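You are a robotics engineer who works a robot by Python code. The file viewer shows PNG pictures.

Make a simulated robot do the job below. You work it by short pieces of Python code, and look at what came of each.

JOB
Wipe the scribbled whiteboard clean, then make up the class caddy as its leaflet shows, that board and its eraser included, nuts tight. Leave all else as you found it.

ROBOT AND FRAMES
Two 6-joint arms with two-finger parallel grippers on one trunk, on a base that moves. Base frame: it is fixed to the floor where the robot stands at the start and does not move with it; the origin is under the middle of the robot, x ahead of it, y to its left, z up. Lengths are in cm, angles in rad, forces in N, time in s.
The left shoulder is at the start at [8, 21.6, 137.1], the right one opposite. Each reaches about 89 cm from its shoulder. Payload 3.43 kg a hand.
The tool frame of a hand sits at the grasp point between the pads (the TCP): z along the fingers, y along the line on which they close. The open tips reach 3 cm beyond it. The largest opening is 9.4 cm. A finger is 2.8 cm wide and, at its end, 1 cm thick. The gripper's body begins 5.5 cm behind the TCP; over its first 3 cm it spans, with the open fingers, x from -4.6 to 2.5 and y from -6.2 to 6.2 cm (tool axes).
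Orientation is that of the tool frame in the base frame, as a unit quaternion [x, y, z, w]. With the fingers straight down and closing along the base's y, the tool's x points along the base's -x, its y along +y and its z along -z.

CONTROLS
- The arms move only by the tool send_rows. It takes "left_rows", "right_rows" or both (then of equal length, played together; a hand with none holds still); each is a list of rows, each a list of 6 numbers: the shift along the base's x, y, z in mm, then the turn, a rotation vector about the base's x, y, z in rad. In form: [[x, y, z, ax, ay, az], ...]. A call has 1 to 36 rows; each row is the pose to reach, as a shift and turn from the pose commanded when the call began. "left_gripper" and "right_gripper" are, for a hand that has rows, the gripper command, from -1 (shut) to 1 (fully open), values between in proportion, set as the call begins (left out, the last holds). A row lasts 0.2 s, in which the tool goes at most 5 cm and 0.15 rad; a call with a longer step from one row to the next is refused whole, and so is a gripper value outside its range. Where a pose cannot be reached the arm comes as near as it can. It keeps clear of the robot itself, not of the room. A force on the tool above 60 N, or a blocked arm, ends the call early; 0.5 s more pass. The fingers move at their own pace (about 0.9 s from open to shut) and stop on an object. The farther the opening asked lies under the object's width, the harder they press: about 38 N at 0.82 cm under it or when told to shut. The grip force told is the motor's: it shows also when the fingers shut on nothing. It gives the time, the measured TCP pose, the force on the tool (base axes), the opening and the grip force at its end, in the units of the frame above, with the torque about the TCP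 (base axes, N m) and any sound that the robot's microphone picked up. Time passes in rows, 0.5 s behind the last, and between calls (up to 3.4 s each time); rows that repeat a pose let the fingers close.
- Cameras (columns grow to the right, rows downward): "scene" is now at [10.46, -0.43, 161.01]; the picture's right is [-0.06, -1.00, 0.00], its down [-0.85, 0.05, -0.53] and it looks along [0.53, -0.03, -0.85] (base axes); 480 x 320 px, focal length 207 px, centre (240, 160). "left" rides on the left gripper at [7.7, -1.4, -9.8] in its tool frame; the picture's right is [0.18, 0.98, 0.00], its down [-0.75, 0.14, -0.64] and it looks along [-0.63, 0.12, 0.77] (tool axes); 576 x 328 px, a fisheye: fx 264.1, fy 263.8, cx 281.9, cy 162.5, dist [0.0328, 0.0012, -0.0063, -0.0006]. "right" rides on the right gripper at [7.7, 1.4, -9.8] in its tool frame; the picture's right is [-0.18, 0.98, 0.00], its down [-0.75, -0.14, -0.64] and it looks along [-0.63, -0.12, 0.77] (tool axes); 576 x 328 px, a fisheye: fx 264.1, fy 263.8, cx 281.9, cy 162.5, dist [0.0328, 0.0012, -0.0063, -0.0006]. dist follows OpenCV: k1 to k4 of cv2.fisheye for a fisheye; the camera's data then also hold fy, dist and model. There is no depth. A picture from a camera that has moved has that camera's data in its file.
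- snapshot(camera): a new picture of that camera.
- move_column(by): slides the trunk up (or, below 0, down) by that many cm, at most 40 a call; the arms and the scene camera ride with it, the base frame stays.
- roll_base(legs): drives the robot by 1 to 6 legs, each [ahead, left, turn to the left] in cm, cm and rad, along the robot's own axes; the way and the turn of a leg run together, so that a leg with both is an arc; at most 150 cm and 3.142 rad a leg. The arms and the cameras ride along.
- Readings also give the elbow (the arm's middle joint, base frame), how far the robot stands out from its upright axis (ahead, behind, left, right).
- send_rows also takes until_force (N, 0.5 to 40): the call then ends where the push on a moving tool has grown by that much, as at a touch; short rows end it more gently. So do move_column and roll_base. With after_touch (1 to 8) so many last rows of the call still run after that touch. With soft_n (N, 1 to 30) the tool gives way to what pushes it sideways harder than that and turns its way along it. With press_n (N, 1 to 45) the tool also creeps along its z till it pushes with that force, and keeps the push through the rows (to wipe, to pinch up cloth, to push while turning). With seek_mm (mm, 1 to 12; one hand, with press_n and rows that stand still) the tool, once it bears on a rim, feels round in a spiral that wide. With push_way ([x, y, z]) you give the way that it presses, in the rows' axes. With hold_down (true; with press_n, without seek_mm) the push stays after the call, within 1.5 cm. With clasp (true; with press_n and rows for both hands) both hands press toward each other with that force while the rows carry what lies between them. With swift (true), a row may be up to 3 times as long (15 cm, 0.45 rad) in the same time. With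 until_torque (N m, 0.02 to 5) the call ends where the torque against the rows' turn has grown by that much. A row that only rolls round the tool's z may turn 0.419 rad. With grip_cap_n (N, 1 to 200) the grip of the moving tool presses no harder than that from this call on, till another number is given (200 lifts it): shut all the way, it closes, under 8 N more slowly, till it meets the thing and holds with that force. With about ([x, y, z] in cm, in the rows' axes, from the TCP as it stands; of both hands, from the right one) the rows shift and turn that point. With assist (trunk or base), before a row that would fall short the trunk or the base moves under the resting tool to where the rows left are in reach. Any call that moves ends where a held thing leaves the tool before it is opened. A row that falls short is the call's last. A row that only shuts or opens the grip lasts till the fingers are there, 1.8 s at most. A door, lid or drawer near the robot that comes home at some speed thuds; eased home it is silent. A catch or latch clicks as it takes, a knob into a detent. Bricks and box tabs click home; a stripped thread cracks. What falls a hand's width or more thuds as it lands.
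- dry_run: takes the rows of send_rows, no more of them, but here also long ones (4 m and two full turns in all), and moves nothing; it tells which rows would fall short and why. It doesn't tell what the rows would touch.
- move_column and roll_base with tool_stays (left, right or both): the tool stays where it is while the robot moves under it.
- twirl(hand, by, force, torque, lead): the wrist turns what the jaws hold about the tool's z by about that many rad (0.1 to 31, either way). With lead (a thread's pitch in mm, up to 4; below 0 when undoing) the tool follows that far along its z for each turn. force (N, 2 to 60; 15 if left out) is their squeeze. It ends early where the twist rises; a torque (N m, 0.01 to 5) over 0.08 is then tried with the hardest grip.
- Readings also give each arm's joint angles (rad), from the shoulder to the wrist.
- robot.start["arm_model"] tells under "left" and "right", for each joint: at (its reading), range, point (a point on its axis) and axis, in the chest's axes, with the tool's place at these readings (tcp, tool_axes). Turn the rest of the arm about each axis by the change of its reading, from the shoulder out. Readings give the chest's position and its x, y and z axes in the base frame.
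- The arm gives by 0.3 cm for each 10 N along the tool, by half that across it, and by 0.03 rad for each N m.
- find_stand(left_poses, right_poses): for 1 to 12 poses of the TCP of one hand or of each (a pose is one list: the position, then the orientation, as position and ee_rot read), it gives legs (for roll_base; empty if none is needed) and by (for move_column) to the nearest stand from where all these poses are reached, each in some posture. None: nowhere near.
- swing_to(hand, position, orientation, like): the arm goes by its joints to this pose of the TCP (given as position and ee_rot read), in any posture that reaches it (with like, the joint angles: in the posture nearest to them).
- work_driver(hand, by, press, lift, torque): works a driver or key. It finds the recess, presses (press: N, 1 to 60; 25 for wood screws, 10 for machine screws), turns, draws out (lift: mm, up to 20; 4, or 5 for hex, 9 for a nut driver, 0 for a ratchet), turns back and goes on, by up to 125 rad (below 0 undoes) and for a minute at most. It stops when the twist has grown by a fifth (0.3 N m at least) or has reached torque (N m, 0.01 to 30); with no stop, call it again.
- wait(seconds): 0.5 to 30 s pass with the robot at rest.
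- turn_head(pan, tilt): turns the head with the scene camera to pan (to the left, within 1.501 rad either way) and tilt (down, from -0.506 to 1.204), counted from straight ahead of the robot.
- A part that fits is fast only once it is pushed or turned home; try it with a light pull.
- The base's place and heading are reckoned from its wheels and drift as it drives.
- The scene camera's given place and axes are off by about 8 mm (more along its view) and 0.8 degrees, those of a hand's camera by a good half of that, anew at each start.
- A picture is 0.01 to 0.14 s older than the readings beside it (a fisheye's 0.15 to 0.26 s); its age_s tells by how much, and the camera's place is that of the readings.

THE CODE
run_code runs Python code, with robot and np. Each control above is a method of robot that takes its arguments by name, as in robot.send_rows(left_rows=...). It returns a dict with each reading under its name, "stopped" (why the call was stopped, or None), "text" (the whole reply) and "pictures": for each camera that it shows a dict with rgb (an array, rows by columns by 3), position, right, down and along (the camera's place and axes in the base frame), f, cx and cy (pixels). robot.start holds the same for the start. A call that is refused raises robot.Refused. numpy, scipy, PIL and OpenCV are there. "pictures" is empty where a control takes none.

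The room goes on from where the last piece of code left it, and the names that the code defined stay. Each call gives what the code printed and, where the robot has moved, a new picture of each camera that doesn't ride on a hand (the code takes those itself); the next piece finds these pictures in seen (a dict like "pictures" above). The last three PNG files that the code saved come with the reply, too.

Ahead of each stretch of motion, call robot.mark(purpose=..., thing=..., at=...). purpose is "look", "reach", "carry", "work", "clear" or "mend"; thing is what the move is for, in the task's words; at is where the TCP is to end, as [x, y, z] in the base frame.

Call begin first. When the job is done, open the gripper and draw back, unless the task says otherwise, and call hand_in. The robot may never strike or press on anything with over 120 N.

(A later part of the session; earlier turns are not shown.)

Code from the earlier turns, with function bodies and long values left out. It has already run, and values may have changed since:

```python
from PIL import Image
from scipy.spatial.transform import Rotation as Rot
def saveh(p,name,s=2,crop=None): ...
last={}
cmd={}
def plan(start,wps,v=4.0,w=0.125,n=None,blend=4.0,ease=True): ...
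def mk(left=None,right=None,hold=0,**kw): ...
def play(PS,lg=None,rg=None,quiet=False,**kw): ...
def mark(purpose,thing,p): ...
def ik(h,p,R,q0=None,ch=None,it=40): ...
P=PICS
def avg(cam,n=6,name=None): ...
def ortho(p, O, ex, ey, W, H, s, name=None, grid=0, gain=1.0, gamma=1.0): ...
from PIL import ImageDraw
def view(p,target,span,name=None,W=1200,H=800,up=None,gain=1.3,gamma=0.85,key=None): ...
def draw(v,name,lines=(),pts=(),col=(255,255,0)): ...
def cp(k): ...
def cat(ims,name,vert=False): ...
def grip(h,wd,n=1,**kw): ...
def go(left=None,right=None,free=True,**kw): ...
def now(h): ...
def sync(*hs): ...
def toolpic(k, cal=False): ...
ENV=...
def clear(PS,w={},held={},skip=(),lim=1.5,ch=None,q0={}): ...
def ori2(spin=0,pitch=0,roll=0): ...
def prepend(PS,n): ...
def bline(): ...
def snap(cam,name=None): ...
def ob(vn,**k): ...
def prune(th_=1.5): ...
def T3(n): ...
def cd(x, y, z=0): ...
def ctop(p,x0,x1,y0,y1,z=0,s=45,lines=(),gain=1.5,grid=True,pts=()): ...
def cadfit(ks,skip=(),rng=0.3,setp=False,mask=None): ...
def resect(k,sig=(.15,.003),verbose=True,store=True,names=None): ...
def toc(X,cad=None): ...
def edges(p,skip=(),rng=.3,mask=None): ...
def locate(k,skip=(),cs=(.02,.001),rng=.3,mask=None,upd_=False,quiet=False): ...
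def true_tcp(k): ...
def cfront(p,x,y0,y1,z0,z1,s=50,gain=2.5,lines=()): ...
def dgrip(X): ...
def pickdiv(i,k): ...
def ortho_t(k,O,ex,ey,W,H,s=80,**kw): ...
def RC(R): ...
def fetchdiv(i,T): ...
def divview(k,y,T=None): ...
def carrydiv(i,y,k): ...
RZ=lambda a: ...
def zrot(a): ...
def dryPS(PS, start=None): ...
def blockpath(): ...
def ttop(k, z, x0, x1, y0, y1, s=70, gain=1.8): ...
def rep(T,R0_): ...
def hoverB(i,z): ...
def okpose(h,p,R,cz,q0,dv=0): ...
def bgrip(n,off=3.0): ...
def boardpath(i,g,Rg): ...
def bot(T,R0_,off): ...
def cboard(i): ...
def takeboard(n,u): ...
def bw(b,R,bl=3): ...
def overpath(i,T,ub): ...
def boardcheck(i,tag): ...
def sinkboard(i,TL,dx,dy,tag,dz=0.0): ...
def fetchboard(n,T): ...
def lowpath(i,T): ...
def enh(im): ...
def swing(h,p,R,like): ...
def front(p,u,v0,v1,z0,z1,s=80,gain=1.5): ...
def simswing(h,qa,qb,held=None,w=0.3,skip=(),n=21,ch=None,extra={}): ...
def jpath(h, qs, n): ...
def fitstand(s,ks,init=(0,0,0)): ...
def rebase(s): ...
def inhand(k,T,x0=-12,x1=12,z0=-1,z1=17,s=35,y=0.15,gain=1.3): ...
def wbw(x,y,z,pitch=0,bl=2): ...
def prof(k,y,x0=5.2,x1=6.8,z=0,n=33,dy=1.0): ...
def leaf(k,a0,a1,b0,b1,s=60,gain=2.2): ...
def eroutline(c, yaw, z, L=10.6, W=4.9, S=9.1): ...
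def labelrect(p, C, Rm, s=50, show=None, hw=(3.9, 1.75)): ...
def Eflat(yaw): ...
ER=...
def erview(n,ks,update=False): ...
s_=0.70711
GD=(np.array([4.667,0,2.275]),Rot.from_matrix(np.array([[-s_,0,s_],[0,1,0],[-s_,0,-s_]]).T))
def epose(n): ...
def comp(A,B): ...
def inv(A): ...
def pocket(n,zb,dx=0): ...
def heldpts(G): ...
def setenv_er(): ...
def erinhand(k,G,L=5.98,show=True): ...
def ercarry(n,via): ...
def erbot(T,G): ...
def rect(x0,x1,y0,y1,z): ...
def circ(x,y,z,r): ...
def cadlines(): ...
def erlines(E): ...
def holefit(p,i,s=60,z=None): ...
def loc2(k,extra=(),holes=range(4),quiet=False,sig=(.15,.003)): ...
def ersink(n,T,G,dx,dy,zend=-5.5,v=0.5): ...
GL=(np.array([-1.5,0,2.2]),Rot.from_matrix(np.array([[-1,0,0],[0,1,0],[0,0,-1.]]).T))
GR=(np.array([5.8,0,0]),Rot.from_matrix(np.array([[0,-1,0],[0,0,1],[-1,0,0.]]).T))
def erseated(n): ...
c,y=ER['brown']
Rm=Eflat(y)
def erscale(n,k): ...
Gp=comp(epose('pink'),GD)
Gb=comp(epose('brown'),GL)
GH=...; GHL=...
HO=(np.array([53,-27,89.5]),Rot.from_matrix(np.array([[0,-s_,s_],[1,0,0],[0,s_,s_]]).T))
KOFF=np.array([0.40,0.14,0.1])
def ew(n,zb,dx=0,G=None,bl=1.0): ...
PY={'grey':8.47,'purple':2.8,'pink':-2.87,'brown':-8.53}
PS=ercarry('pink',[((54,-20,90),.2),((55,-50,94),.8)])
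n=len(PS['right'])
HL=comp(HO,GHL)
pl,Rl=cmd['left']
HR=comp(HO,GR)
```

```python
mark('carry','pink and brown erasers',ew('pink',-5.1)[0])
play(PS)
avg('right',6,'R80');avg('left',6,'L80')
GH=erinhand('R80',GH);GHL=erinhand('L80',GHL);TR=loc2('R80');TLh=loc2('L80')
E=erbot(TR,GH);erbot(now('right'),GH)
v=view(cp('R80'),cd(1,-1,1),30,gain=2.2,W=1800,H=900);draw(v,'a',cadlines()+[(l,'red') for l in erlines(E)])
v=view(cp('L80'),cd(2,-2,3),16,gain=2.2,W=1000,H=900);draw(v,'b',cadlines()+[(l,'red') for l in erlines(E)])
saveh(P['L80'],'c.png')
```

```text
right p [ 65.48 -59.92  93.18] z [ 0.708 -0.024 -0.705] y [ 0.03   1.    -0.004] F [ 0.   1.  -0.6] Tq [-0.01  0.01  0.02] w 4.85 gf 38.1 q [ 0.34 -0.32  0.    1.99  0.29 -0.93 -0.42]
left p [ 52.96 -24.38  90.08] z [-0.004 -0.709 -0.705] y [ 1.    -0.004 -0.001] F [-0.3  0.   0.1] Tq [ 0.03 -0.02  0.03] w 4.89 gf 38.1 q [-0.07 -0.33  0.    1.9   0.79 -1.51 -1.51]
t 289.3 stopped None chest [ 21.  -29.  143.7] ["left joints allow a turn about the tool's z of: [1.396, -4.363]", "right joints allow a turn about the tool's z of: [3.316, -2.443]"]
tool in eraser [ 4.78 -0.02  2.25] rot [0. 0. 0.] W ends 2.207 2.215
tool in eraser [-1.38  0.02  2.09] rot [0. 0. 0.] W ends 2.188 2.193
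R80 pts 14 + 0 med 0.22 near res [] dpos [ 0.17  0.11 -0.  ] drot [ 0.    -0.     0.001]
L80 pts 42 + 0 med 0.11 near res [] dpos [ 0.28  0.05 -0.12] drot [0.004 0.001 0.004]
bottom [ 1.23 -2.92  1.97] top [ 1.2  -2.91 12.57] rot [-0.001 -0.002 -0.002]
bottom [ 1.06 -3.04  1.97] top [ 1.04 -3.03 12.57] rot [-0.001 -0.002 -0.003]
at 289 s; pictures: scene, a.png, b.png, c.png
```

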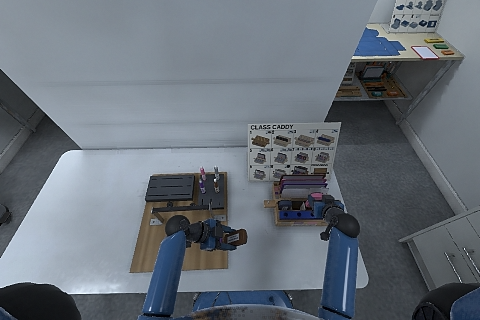

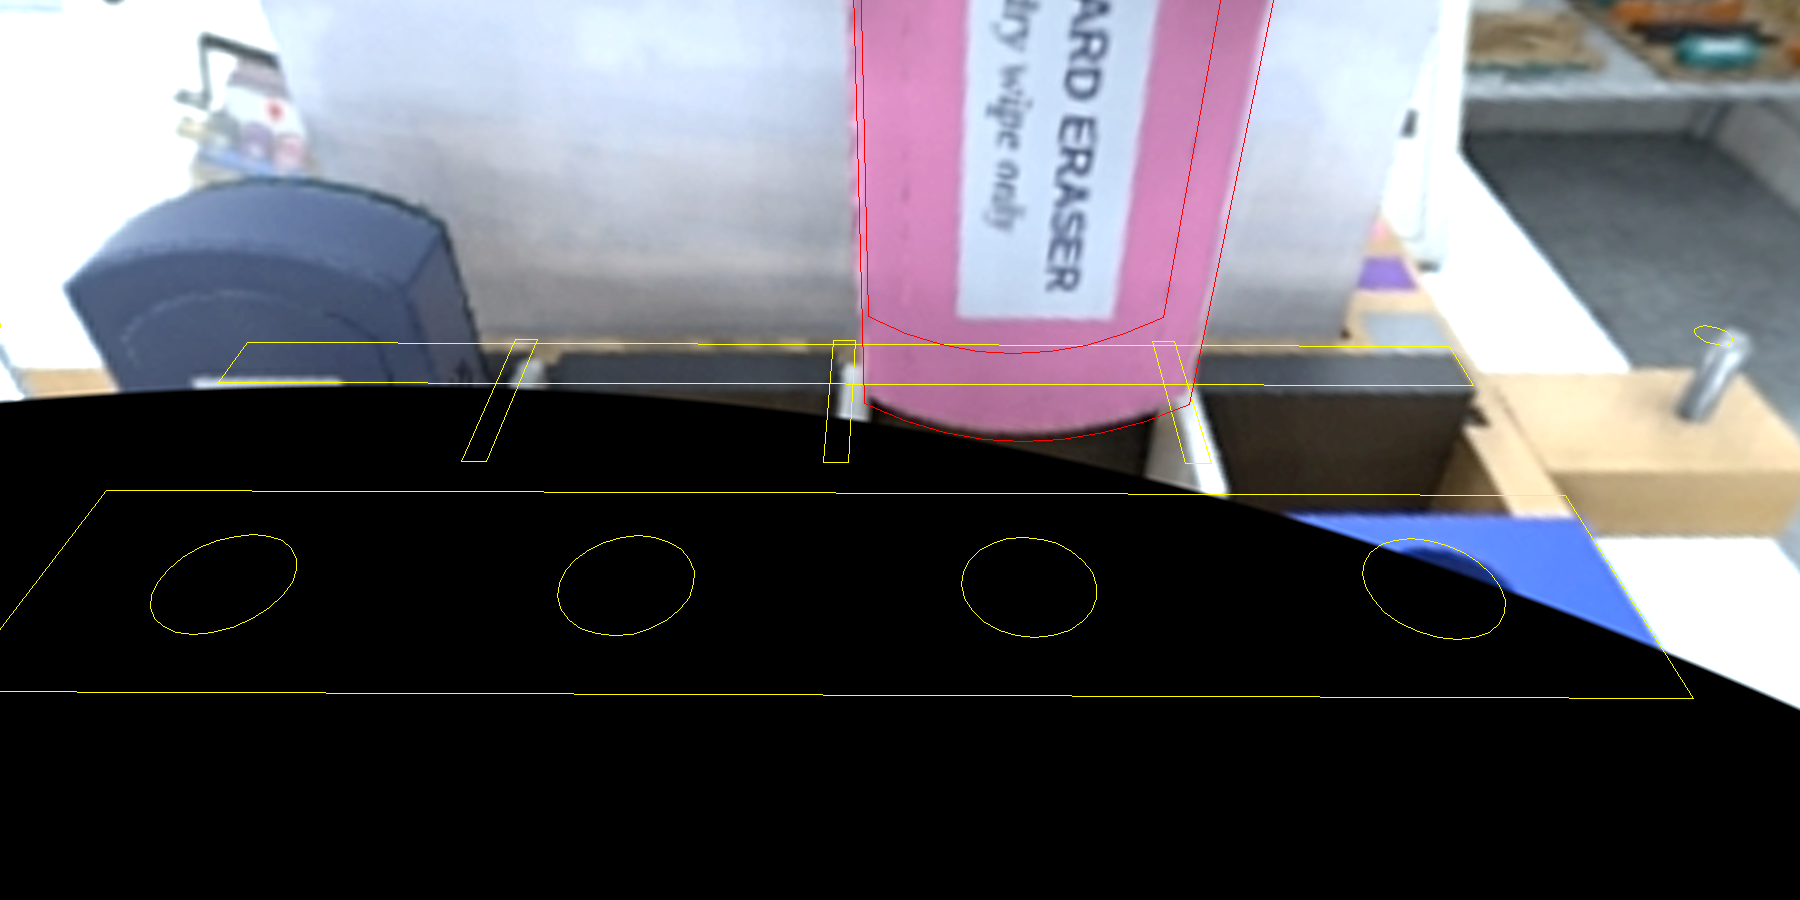

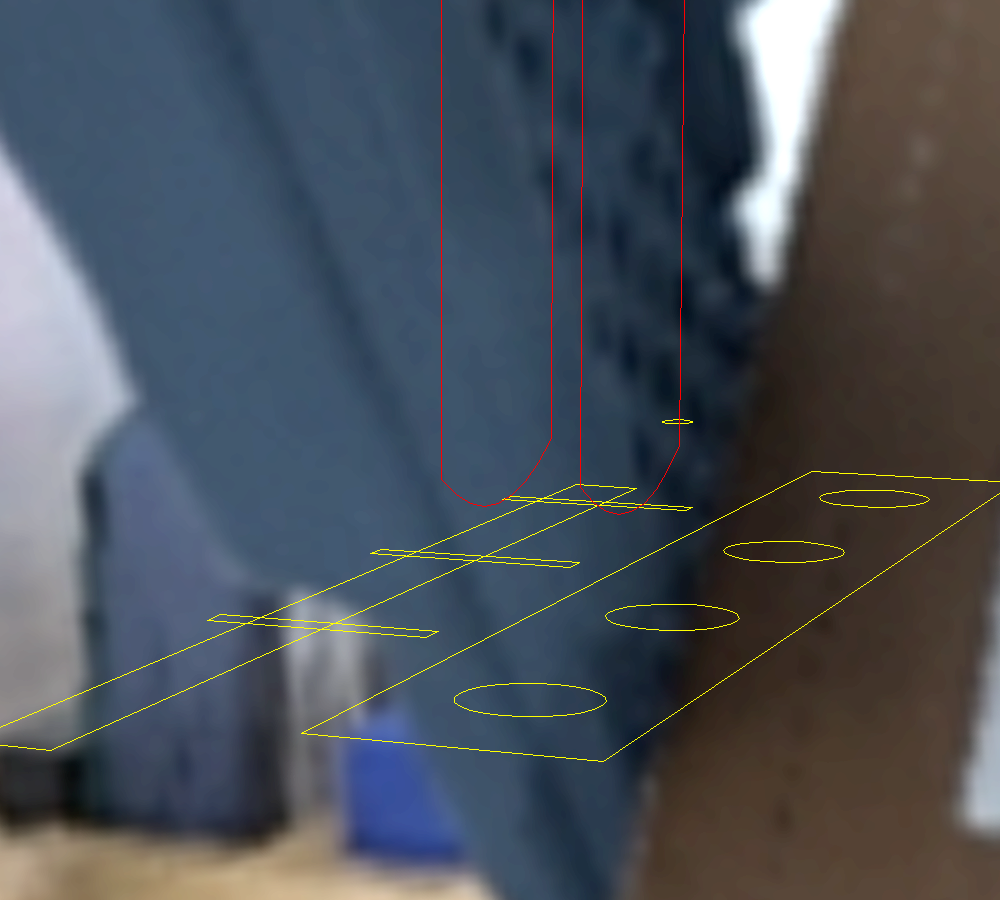

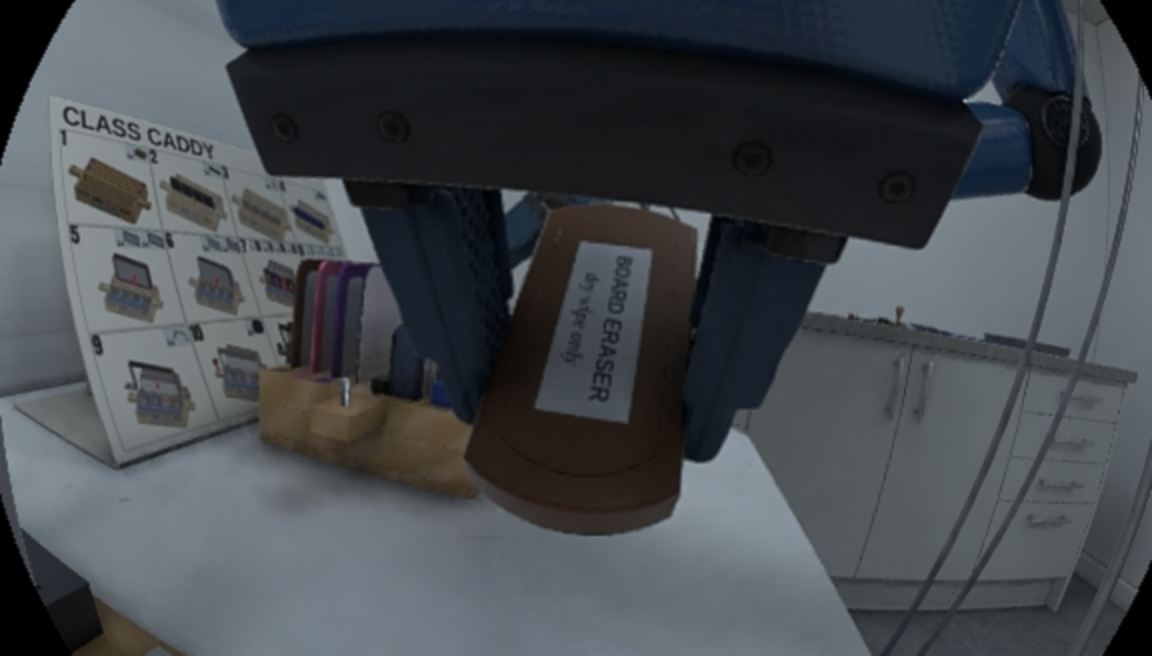

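```python
ersink('pink',TR,GH,0.0,-0.05,zend=-5.6)
avg('right',4,'R81');TR=loc2('R81');E=erbot(TR,GH);erbot(now('right'),GH);saveh(P['R81'],'a.png')
```

```text
right p [ 65.48 -60.04  86.21] z [ 0.709 -0.023 -0.705] y [ 0.03   1.    -0.002] F [-0.3  0.6  0.7] Tq [ 0.01 -0.01  0.  ] w 4.85 gf 37.2 q [ 0.34 -0.3   0.    1.74  0.36 -0.72 -0.52]
t 293.4 stopped stopped in row 18 (right hand): the force on the tool changed by as much as was asked; the commanded pose now lies on the row's line, as far along as the tool got chest [ 21.  -29.  143.7] ["right joints allow a turn about the tool's z of: [3.491, -2.443]", "stopped in row 18 (right hand): the force on the tool changed by as much as was asked; the commanded pose now lies on the row's line, as far along as the tool got"]
R81 pts 3 + 4 med 0.19 near res [[-0.1, 0.0], [-0.0, 0.1], [0.0, -0.0], [-0.2, 0.3]] dpos [0.44 0.12 0.01] drot [ 0.001 -0.001 -0.001]
bottom [ 1.49 -2.94 -5.23] top [ 1.46 -2.94  5.37] rot [ 0.001 -0.003 -0.003]
bottom [ 1.04 -3.07 -5.26] top [ 1.02 -3.07  5.34] rot [-0.    -0.002 -0.002]
at 293 s; pictures: scene, a.png
```

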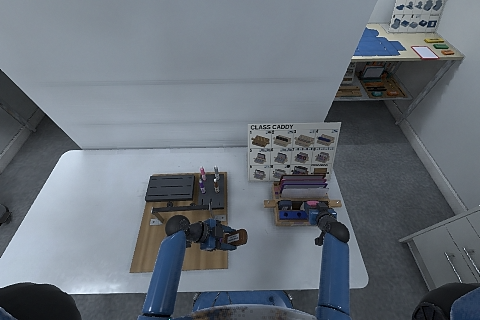

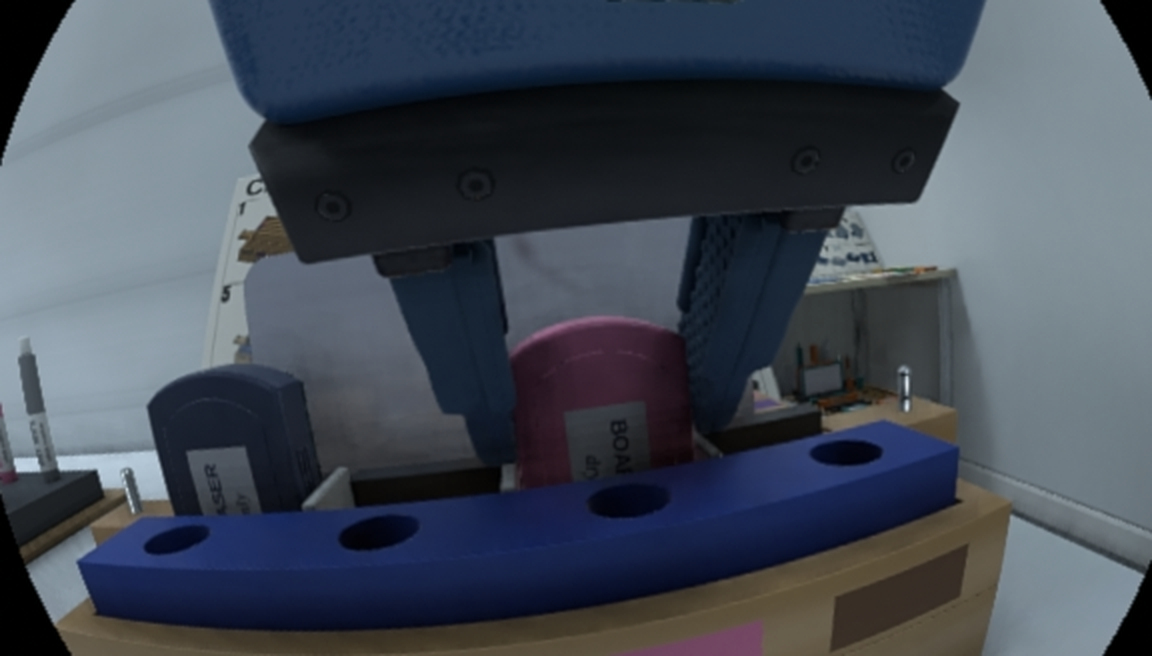

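```python
erseated('pink');ENV.pop('brown')
EB=comp(TLh,inv(GHL));HR=comp(EB,GR);HRc=(HR[0]-np.array([.3,.1,0.]),HR[1]);preH=(HRc[0]-4.0*HR[1].apply([0,0,1]),HR[1])
sync('right');p0,R0=cmd['right']
PS=mk(None,[(p0+[-4,0,4.5],R0,2),(np.array([55,-46,96.5]),ori2(0,22,25),5),preH],v=4,w=.13)
clear(PS,w={'right':5.8},held={'left':heldpts(GHL)},lim=2.0)
if dryPS(PS):
    mark('reach','brown eraser',HR[0])
    play(prepend(PS,3),rg=5.8)
    avg('right',5,'R82');avg('left',5,'L82');TLh=loc2('L82');TR=loc2('R82');EB=comp(TLh,inv(GHL))
    d=comp(inv(EB),TR);print('right tool in eraser',d[0].round(2),(d[1]*GR[1].inv()).as_rotvec().round(4))
    v=view(cp('R82'),EB[0],18,gain=2.2,W=1000,H=900);draw(v,'b',[(l,'red') for l in erlines(EB)])
    cat([Image.fromarray(P[k]['rgb']).resize((922,525)).rotate(180) for k in ('L82','R82')],'a')
```

```text
13 rows; near: {('right', 'fing', 'cd0'): (1.32, 0), ('right', 'fing', 'cd1'): (1.28, 0), ('right', 'fing', 'pink'): (0.2, 0), ('right', 'fing', 'cblock'): (1.13, 0), 'hands': (2.46, 12)} | IK trouble: [] | q end {'right': [-0.12, -0.29, 0.0, 2.07, 0.79, -1.66, 0.22]}
dry: right hand would fall short: row 3, 4 (row 3: the arm would meet the robot's body; short by 1.1 cm and 0.017 rad; another posture of the arm reaches the last pose; with assist the robot looks for a place from which the rows are in reach)
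at 293 s; pictures: scene
```

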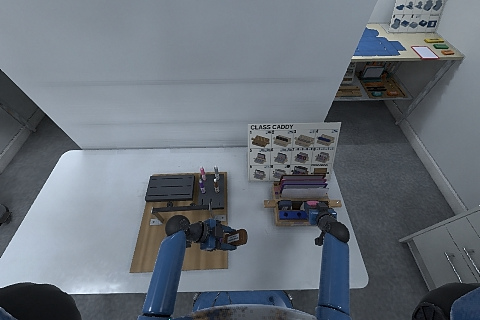

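```python
PS=mk(None,[(p0+[-1.2,0,4.8],R0,1.5),(np.array([59,-49,95.5]),ori2(0,22,20),5),preH],v=4,w=.13)
clear(PS,w={'right':5.8},held={'left':heldpts(GHL)},lim=2.0)
def hoview(tag):
    global TLh,TR,EB
    avg('right',5,'R'+tag);avg('left',5,'L'+tag);TLh=loc2('L'+tag);TR=loc2('R'+tag);EB=comp(TLh,inv(GHL))
    d=comp(inv(EB),TR);print('right tool in eraser',d[0].round(2),(d[1]*GR[1].inv()).as_rotvec().round(4))
    v=view(cp('R'+tag),EB[0],18,gain=2.2,W=1000,H=900);draw(v,'b',[(l,'red') for l in erlines(EB)])
    cat([Image.fromarray(P[k]['rgb']).resize((922,525)).rotate(180) for k in ('L'+tag,'R'+tag)],'a')
if dryPS(PS):
    mark('reach','brown eraser',HR[0])
    play(prepend(PS,3),rg=5.8)
    hoview('82')
```

```text
12 rows; near: {('right', 'fing', 'cd0'): (1.49, 0), ('right', 'fing', 'cd1'): (1.46, 0), ('right', 'fing', 'pink'): (0.22, 0), ('right', 'fing', 'cblock'): (1.58, 0), 'hands': (2.46, 11)} | IK trouble: [] | q end {'right': [-0.12, -0.29, 0.0, 2.07, 0.79, -1.66, 0.22]}
dry: every row is in reach
right p [ 53.17 -33.92  96.54] z [-0.006  0.702 -0.712] y [0.    0.712 0.702] F [-0.1  0.  -0.3] Tq [-0.01 -0.01 -0.01] w 5.78 gf 0.1 q [-0.13 -0.29  0.    2.08  0.78 -1.66  0.22]
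t 297.3 stopped None chest [ 21.  -29.  143.7] ["right joints allow a turn about the tool's z of: [2.793, -3.142]"]
L82 pts 42 + 0 med 0.11 near res [] dpos [ 0.3   0.05 -0.08] drot [0.003 0.001 0.004]
R82 pts 7 + 2 med 0.23 near res [[-0.4, 0.0], [-0.1, -0.2]] dpos [0.34 0.06 0.05] drot [ 0.002 -0.004  0.001]
right tool in eraser [9.86 0.13 0.1 ] [ 0.004 -0.003 -0.004]
at 297 s; pictures: scene, b.png, a.png
```

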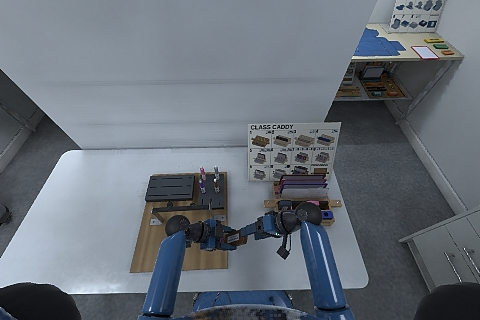

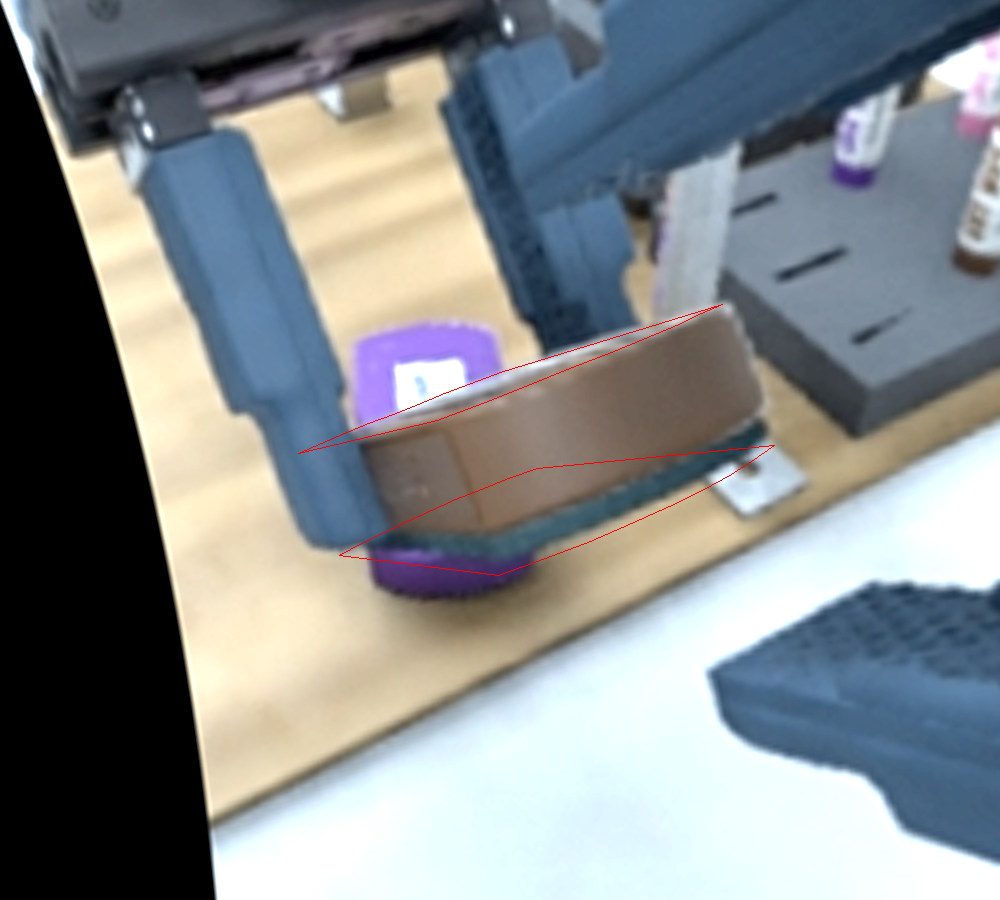

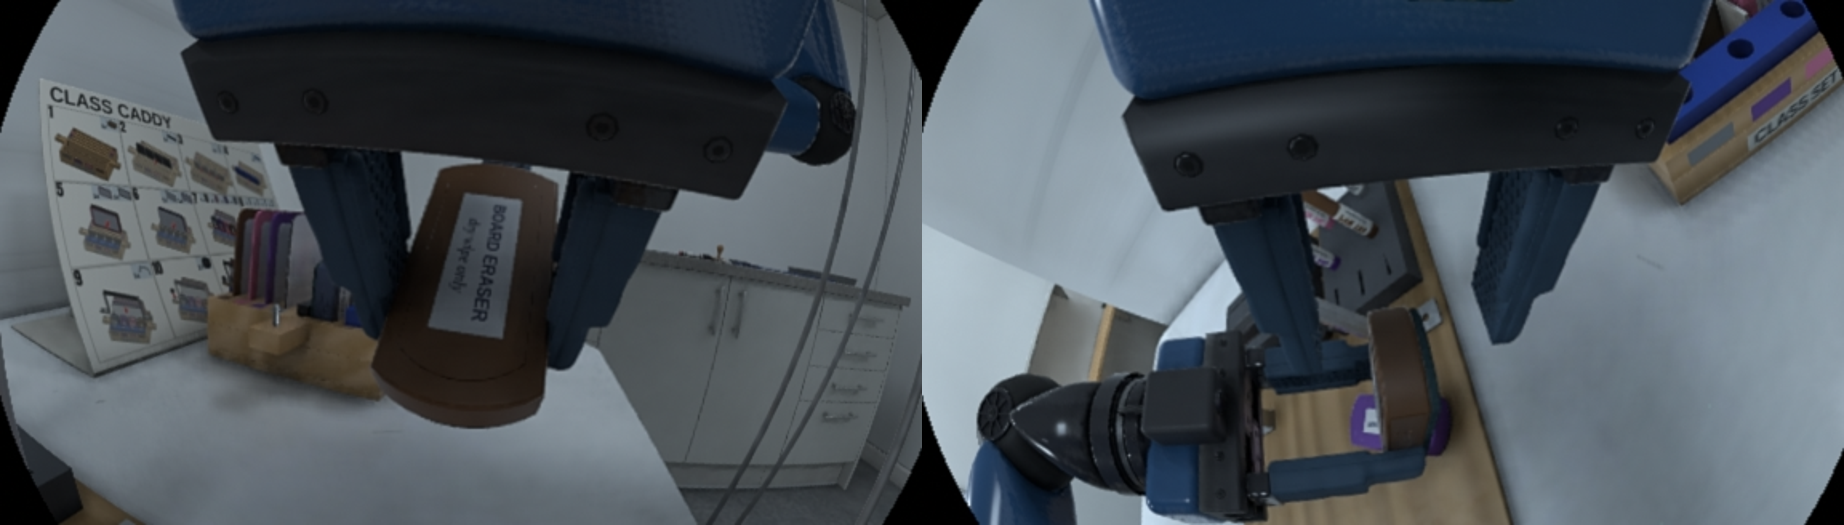

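```python
GR=(np.array([5.8,0,0.1]),GR[1])
def takeover(tag):
    global GH,TR
    cmd['right']=TR;T=comp(EB,GR)
    go(None,[T],free=False,v=1.5,until_force=4)
    if last['stopped']: return
    grip('right',0,n=5)
    hoview(tag)
takeover('83')
```

```text
right p [ 52.78 -31.09  93.74] z [-0.009  0.71  -0.704] y [-0.001  0.704  0.71 ] F [-0.6 -0.3 -0.4] Tq [ 0.01  0.02 -0.02] w 5.78 gf 0.0 q [-0.24 -0.29  0.    1.98  0.77 -1.52  0.23]
t 299.4 stopped None chest [ 21.  -29.  143.7] ["right joints allow a turn about the tool's z of: [2.618, -3.142]"]
right p [ 52.81 -31.11  93.72] z [-0.008  0.706 -0.708] y [0.    0.708 0.706] F [ 0.6 -1.2 -0.4] Tq [-0.16 -0.   -0.01] w 2.21 gf 37.7 q [-0.24 -0.29  0.    1.98  0.77 -1.52  0.23]
t 301.6 stopped None chest [ 21.  -29.  143.7] ['left_mean force: [-0.67, 0.67, 1.11]', 'right_mean force: [0.81, -0.61, -0.33]', "right joints allow a turn about the tool's z of: [2.618, -3.142]"]
L83 pts 42 + 0 med 0.08 near res [] dpos [ 0.23  0.08 -0.07] drot [0.002 0.001 0.003]
R83 pts 5 + 0 med 0.23 near res [] dpos [0.36 0.24 0.09] drot [ 0.002 -0.004  0.004]
right tool in eraser [ 5.7  -0.2   0.14] [0.003 0.003 0.002]
at 302 s; pictures: scene, b.png, a.png
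```

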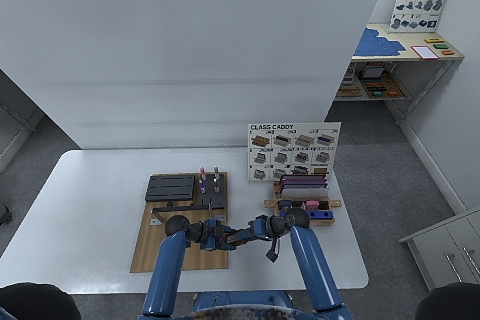

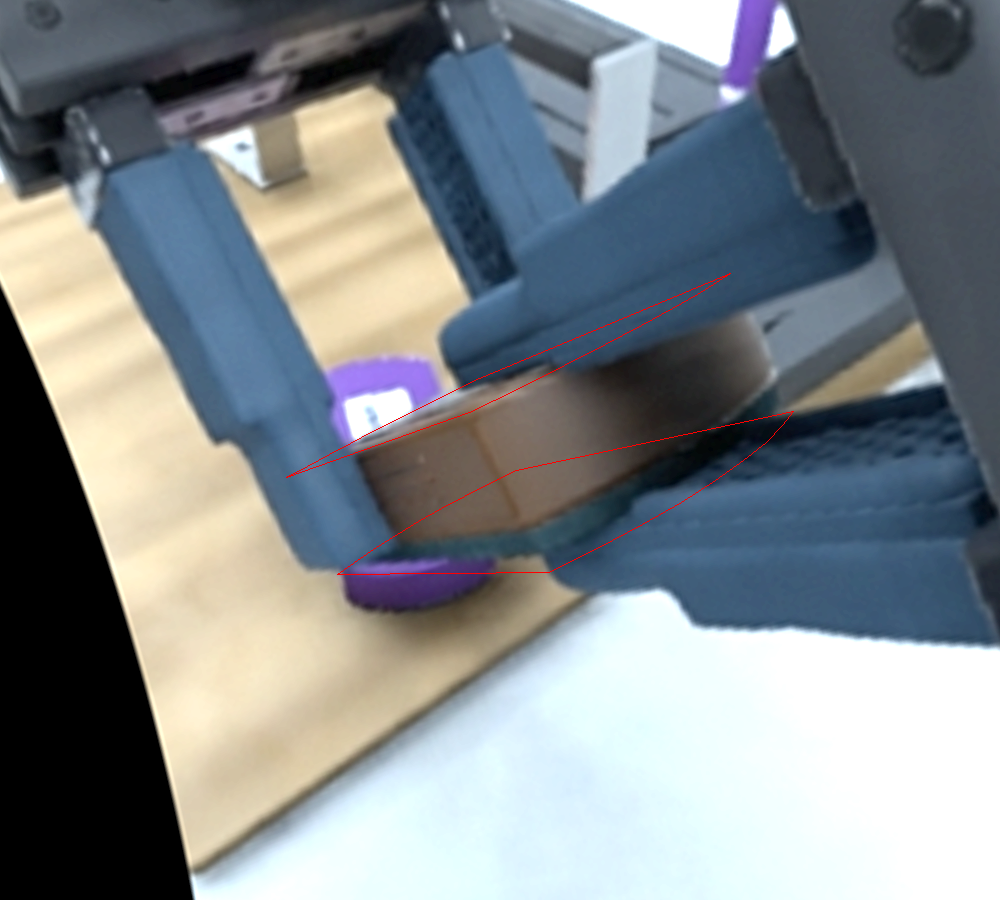

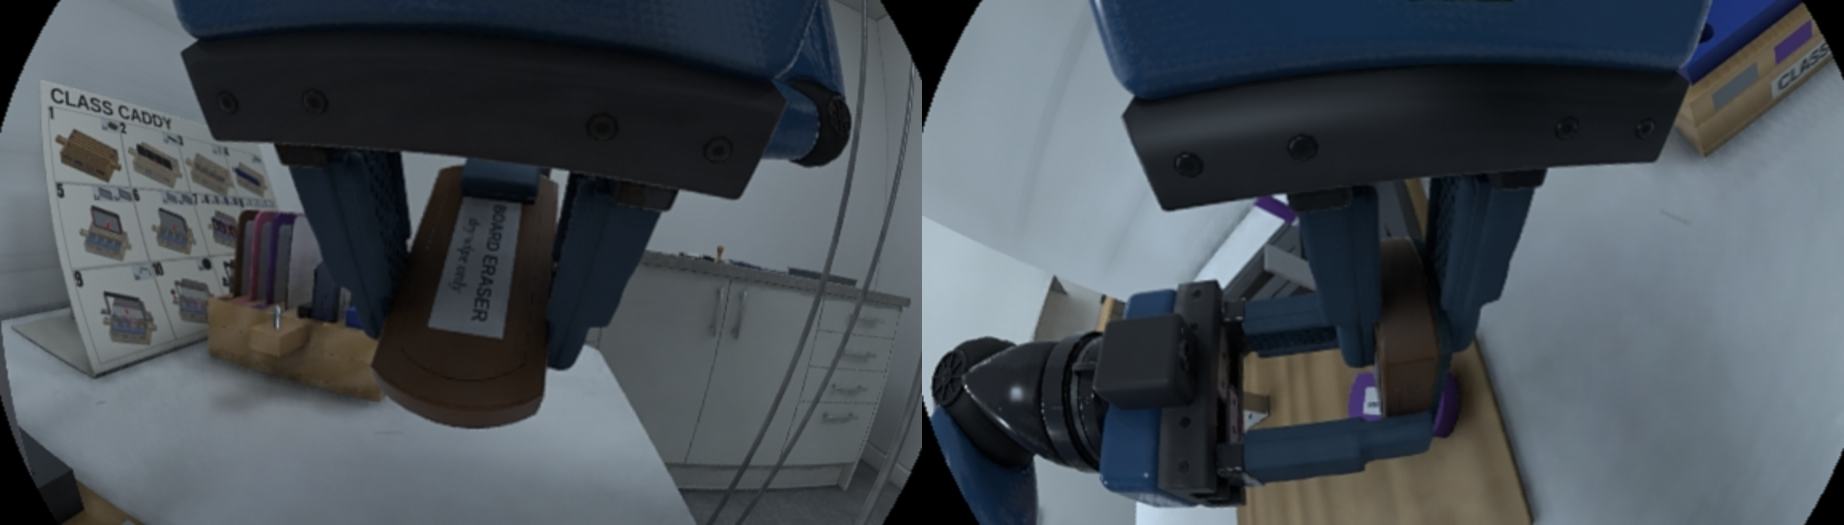

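```python
def fingeron(k):
    G=erinhand(k,GHL);E=inv(G);Rm=E[1].as_matrix();p=toolpic(k,True);s=150
    # plane a=2.75 (the right finger's end face), seen from the lower end; picture right = -w, up = +n
    im=Image.fromarray(ortho(p,E[0]+Rm@np.array([2.75,3,3.0]),-Rm[:,1],-Rm[:,2],6,3,s,gain=3,gamma=.8));dr=ImageDraw.Draw(im,'RGBA')
    for w_ in np.arange(-2.5,3,.5): x=(3-w_)*s;dr.line([(x,0),(x,im.height)],fill=(0,255,255,70));dr.text((x+2,2),'%g'%w_,fill=(255,255,0))
    for n_ in (1.15,2.15): y=(3-n_)*s;dr.line([(0,y),(im.width,y)],fill=(255,0,0,120))
    return im
fingeron('L83').save('a.png')
```

```text
tool in eraser [-1.61 -0.03  2.48] rot [0.    0.    0.002] W ends 2.269 2.276
at 302 s; pictures: a.png
```

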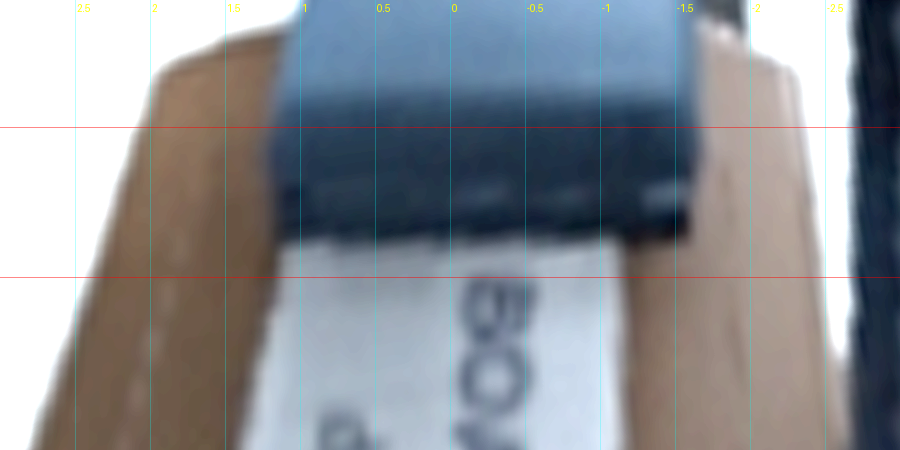

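```python
GH=(np.array([5.75,-0.21,0.03]),GR[1]);KOFF=np.array([0.3,0.12,0.05])
erview('purple',['S68','S73'])
def ewp(n,zb,dx,pitch,bl=1.0):
    # like ew, but leaning forward about the eraser's lower end
    T=comp(pocket(n,zb,dx-0.03),GH);b=cd(1.45+dx,PY[n],zb);Q=Rot.from_rotvec(-np.radians(pitch)*(cd(0,1)-cd(0,0)));return (b+Q.apply(T[0]-b)-KOFF,Q*T[1],bl)
def twopart(wl,wr,fin,v=3.5):
    n=max(len(plan(cmd['right'],wr,v=v,w=.13))+4,len(plan(cmd['left'],wl,v=v,w=.13)) if wl else 0)
    PS=mk(None,wr,n=n-4);c_=cmd['right'];cmd['right']=PS['right'][-1];PS['right']+=mk(None,[fin],n=4)['right'];cmd['right']=c_
    if wl: PS['left']=mk(wl,None,n=n)['left']
    return PS
sync();pl,Rl=cmd['left'];pr,Rr=cmd['right']
GL2=(np.array([-0.6,0,2.2]),GL[1]);Gu=comp(epose('purple'),GL2);preu=(Gu[0]+[-.5,0,4.5],Gu[1])
wl=[(pl-4.0*Rl.apply([0,0,1]),Rl,2),(np.array([54,-15,89.]),ori2(-100,0,-10),3),preu]
wr=[(pr+[0,-2.5,0.8],Rr,2),(np.array([56,-52,96.]),ori2(55,15,15),6),ewp('brown',3.6,-5,10,2),ew('brown',3.0,0,bl=.5)]
PS=twopart(wl,wr,ew('brown',1.9))
clear(PS,w={'left':6.5},held={'right':heldpts(GH)},lim=2);dryPS(PS)
clear({'left':[Gu]},w={'left':6.5},lim=2.5,q0={'left':[0,0,0,1.5,0,-1.5,-2]})
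for n_ in ('hbar','hupR'): print(ENV[n_][0].round(1),ENV[n_][1])
```

```text
purple S68 [ 57.54 -15.84  78.1 ] -23.2 L 6.11 W 2.29
purple S73 [ 57.26 -15.97  78.1 ] -22.7 L 6.05 W 2.29
tri (array([75.374, -6.409, 12.495]), [0.15, 0.15])
24 rows; near: {'hands': (0.68, 0), ('right', 'held', 'pink'): (0.89, 23), ('right', 'held', 'cblock'): (1.02, 23), ('right', 'held', 'cd0'): (0.56, 23), ('right', 'held', 'earR'): (1.59, 23), ('right', 'held', 'cstrip'): (1.16, 23)} | IK trouble: [] | q end {'right': [0.34, 0.2, 0.0, 1.67, 0.0, -1.87, -1.91], 'left': [-0.24, -0.19, 0.0, 1.78, 0.0, -1.58, -1.68]}
dry: every row is in reach
1 rows; near: {('left', 'fing', 'table'): (1.0, 0), ('left', 'fing', 'tray'): (0.35, 0), ('left', 'fing', 'purple'): (0.8, 0), ('left', 'body', 'hbar'): (1.79, 0)} | IK trouble: [] | q end {'left': [-0.23, -0.16, 0.0, 1.6, 0.0, -1.44, -1.69]}
[66.2 -5.5 89.2] [ 1.5 11.8  0.9]
[ 66.5 -17.1  82.6] [1.35 0.3  7.55]
at 302 s; pictures: scene
```

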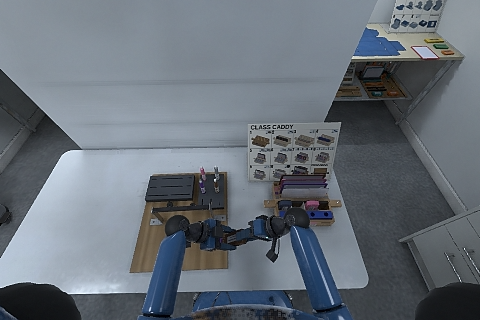

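```python
mark('carry','brown eraser',ew('brown',-5.2)[0])
play(prepend(PS,3),lg=6.5)
avg('right',6,'R84');avg('left',5,'L84');TR=loc2('R84');E=erbot(TR,GH);erbot(now('right'),GH)
v=view(cp('R84'),cd(1,-6,1),20,gain=2.0,W=1200,H=900);draw(v,'b',cadlines()+[(l,'red') for l in erlines(E)])
cat([Image.fromarray(P[k]['rgb']).resize((922,525)).rotate(180) for k in ('L84','R84')],'a')
```

```text
right p [ 67.83 -65.83  94.12] z [-0.003 -0.003 -1.   ] y [-1.     0.029  0.003] F [ 0.4  0.5 -0.4] Tq [-0.03  0.02 -0.03] w 2.21 gf 37.9 q [ 0.33  0.2   0.    1.67 -0.   -1.87 -1.9 ]
left p [ 56.99 -15.16  83.59] z [-0.     0.002 -1.   ] y [ 0.93  -0.367 -0.001] F [0.1 0.2 0.5] Tq [-0.01 -0.01  0.01] w 6.49 gf 0.0 q [-0.24 -0.2   0.    1.78 -0.   -1.57 -1.68]
t 307.9 stopped None chest [ 21.  -29.  143.7] ["left joints allow a turn about the tool's z of: [1.222, -4.538]", "right joints allow a turn about the tool's z of: [4.887, -1.047]"]
R84 pts 26 + 2 med 0.08 near res [[-0.0, 0.0], [-0.0, 0.0]] dpos [ 0.25  0.26 -0.11] drot [ 0.002  0.    -0.001]
bottom [ 1.59 -8.45  1.69] top [ 1.63 -8.42 12.29] rot [-0.002  0.004 -0.002]
bottom [ 1.34 -8.74  1.79] top [ 1.38 -8.7  12.38] rot [-0.004  0.004 -0.001]
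at 308 s; pictures: scene, b.png, a.png
```

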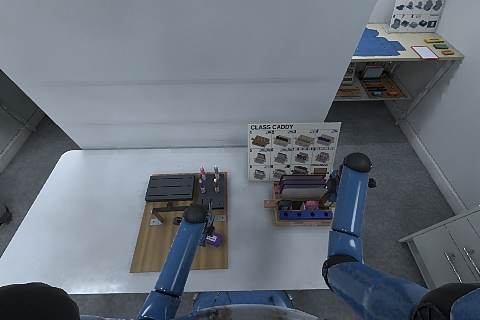

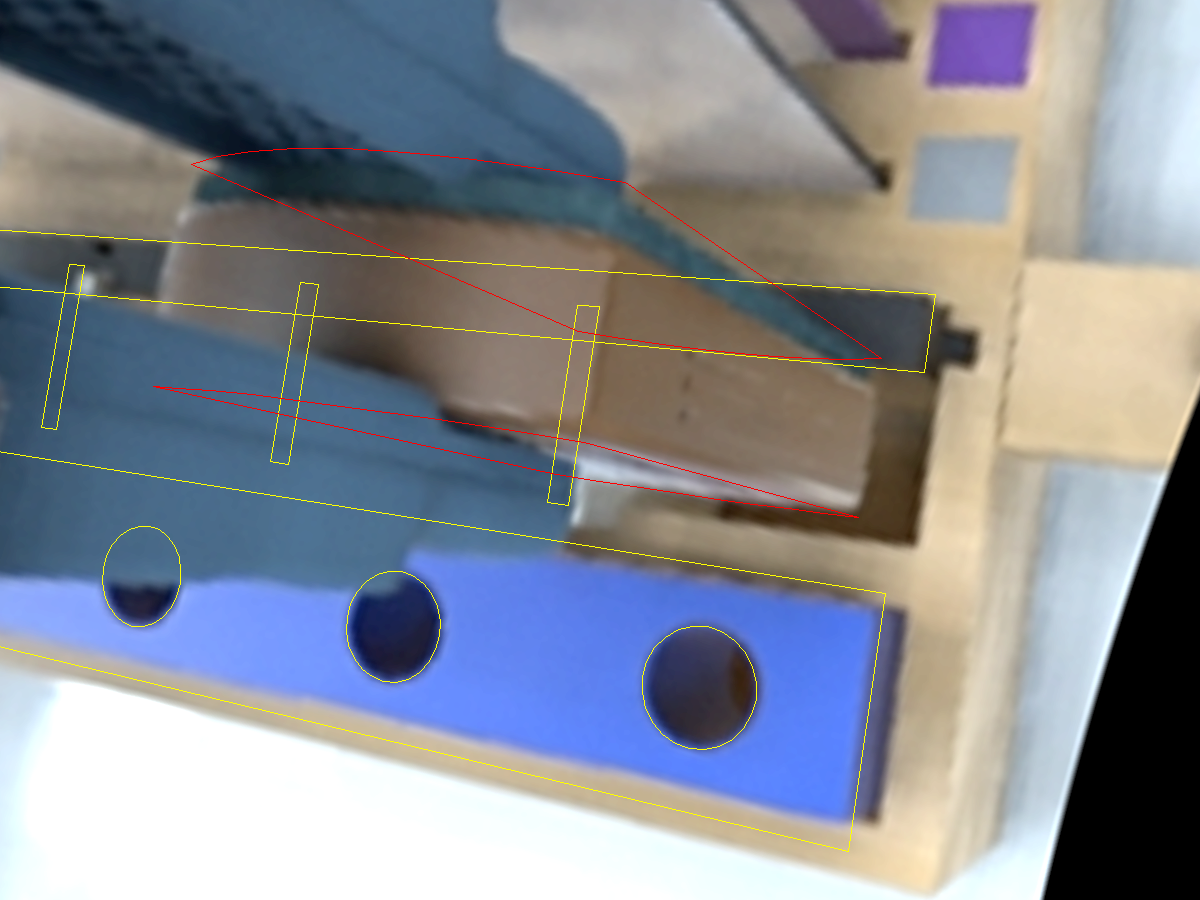

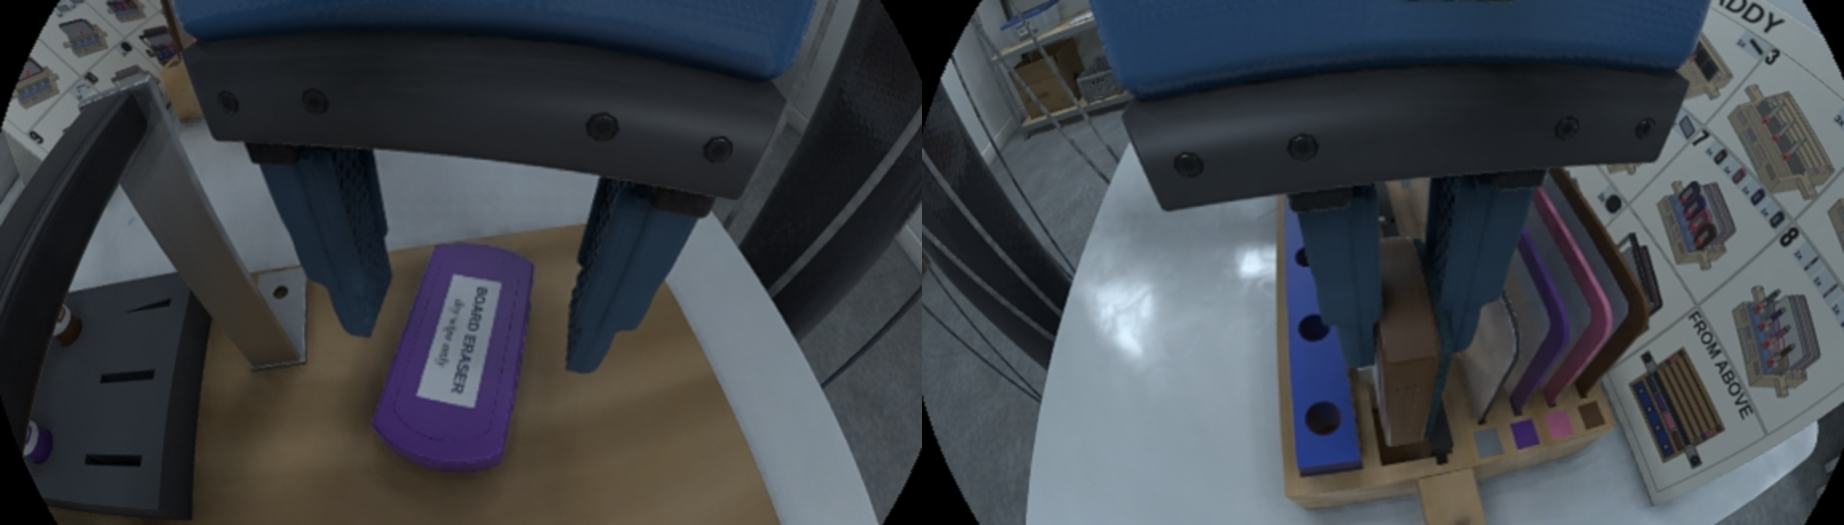

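```python
erscale('purple','L84');erscale('purple','L84').save('b.png');Gu=comp(epose('purple'),GL2);sync('left')
def sinkrows(T,G,dx,dy,zend=-5.7,v=0.5):
    E=comp(T,inv(G));b=toc(E[0]+E[1].apply([-5.3,0,0]))[0];cmd['right']=T
    d=lambda z:T[0]+cd(dx,dy,z-b[2])-cd(0,0,0)
    return mk(None,[(d(b[2]-0.15),T[1],0),(d(zend),T[1])],v=v)
PS=sinkrows(TR,GH,-0.15,-0.08);n=len(PS['right'])
Lr=mk([(Gu[0]+[0,0,2.5],Gu[1],1),Gu],None,n=12)['left'];PS['left']=Lr+[Lr[-1]]*(n-12)
play(PS,until_force=3)
avg('right',4,'R85');TR=loc2('R85');E=erbot(TR,GH);erbot(now('right'),GH);saveh(P['R85'],'a.png');print(now('left')[0],Gu[0])
```

```text
purple [array([ 57.084, -16.218,  78.093]), np.float64(-23.391542593996313)]
purple [array([ 57.084, -16.22 ,  78.09 ]), np.float64(-23.417571160176372)]
right p [ 67.7  -65.88  86.96] z [-0.005 -0.004 -1.   ] y [-1.     0.029  0.005] F [-0.6  0.9  0.5] Tq [ 0.    0.06 -0.03] w 2.17 gf 38.1 q [ 0.34  0.18  0.    1.47 -0.   -1.65 -1.9 ]
left p [ 57.45 -15.41  78.97] z [ 0.    -0.002 -1.   ] y [ 0.917 -0.399  0.001] F [ 0.6  0.1 -0.8] Tq [0.   0.03 0.01] w 6.49 gf 0.0 q [-0.24 -0.16  0.    1.6   0.   -1.44 -1.71]
t 311.9 stopped stopped in row 17 (right hand): the force on the tool changed by as much as was asked; the commanded pose now lies on the row's line, as far along as the tool got chest [ 21.  -29.  143.7] ["left joints allow a turn about the tool's z of: [1.222, -4.712]", "right joints allow a turn about the tool's z of: [4.887, -1.047]", "stopped in row 17 (right hand): the force on the tool changed by as much as was asked; the commanded pose now lies on the row's line, as far along as the tool got"]
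R85 pts 22 + 2 med 0.11 near res [[-0.0, 0.1], [-0.0, -0.0]] dpos [ 0.28  0.15 -0.04] drot [-0.001 -0.    -0.001]
bottom [ 1.46 -8.44 -5.37] top [ 1.51 -8.4   5.23] rot [-0.004  0.004 -0.003]
bottom [ 1.18 -8.57 -5.33] top [ 1.23 -8.54  5.27] rot [-0.002  0.004 -0.002]
[ 57.444 -15.5    79.063] [ 57.322 -15.669  79.14 ]
at 312 s; pictures: scene, b.png, a.png
```

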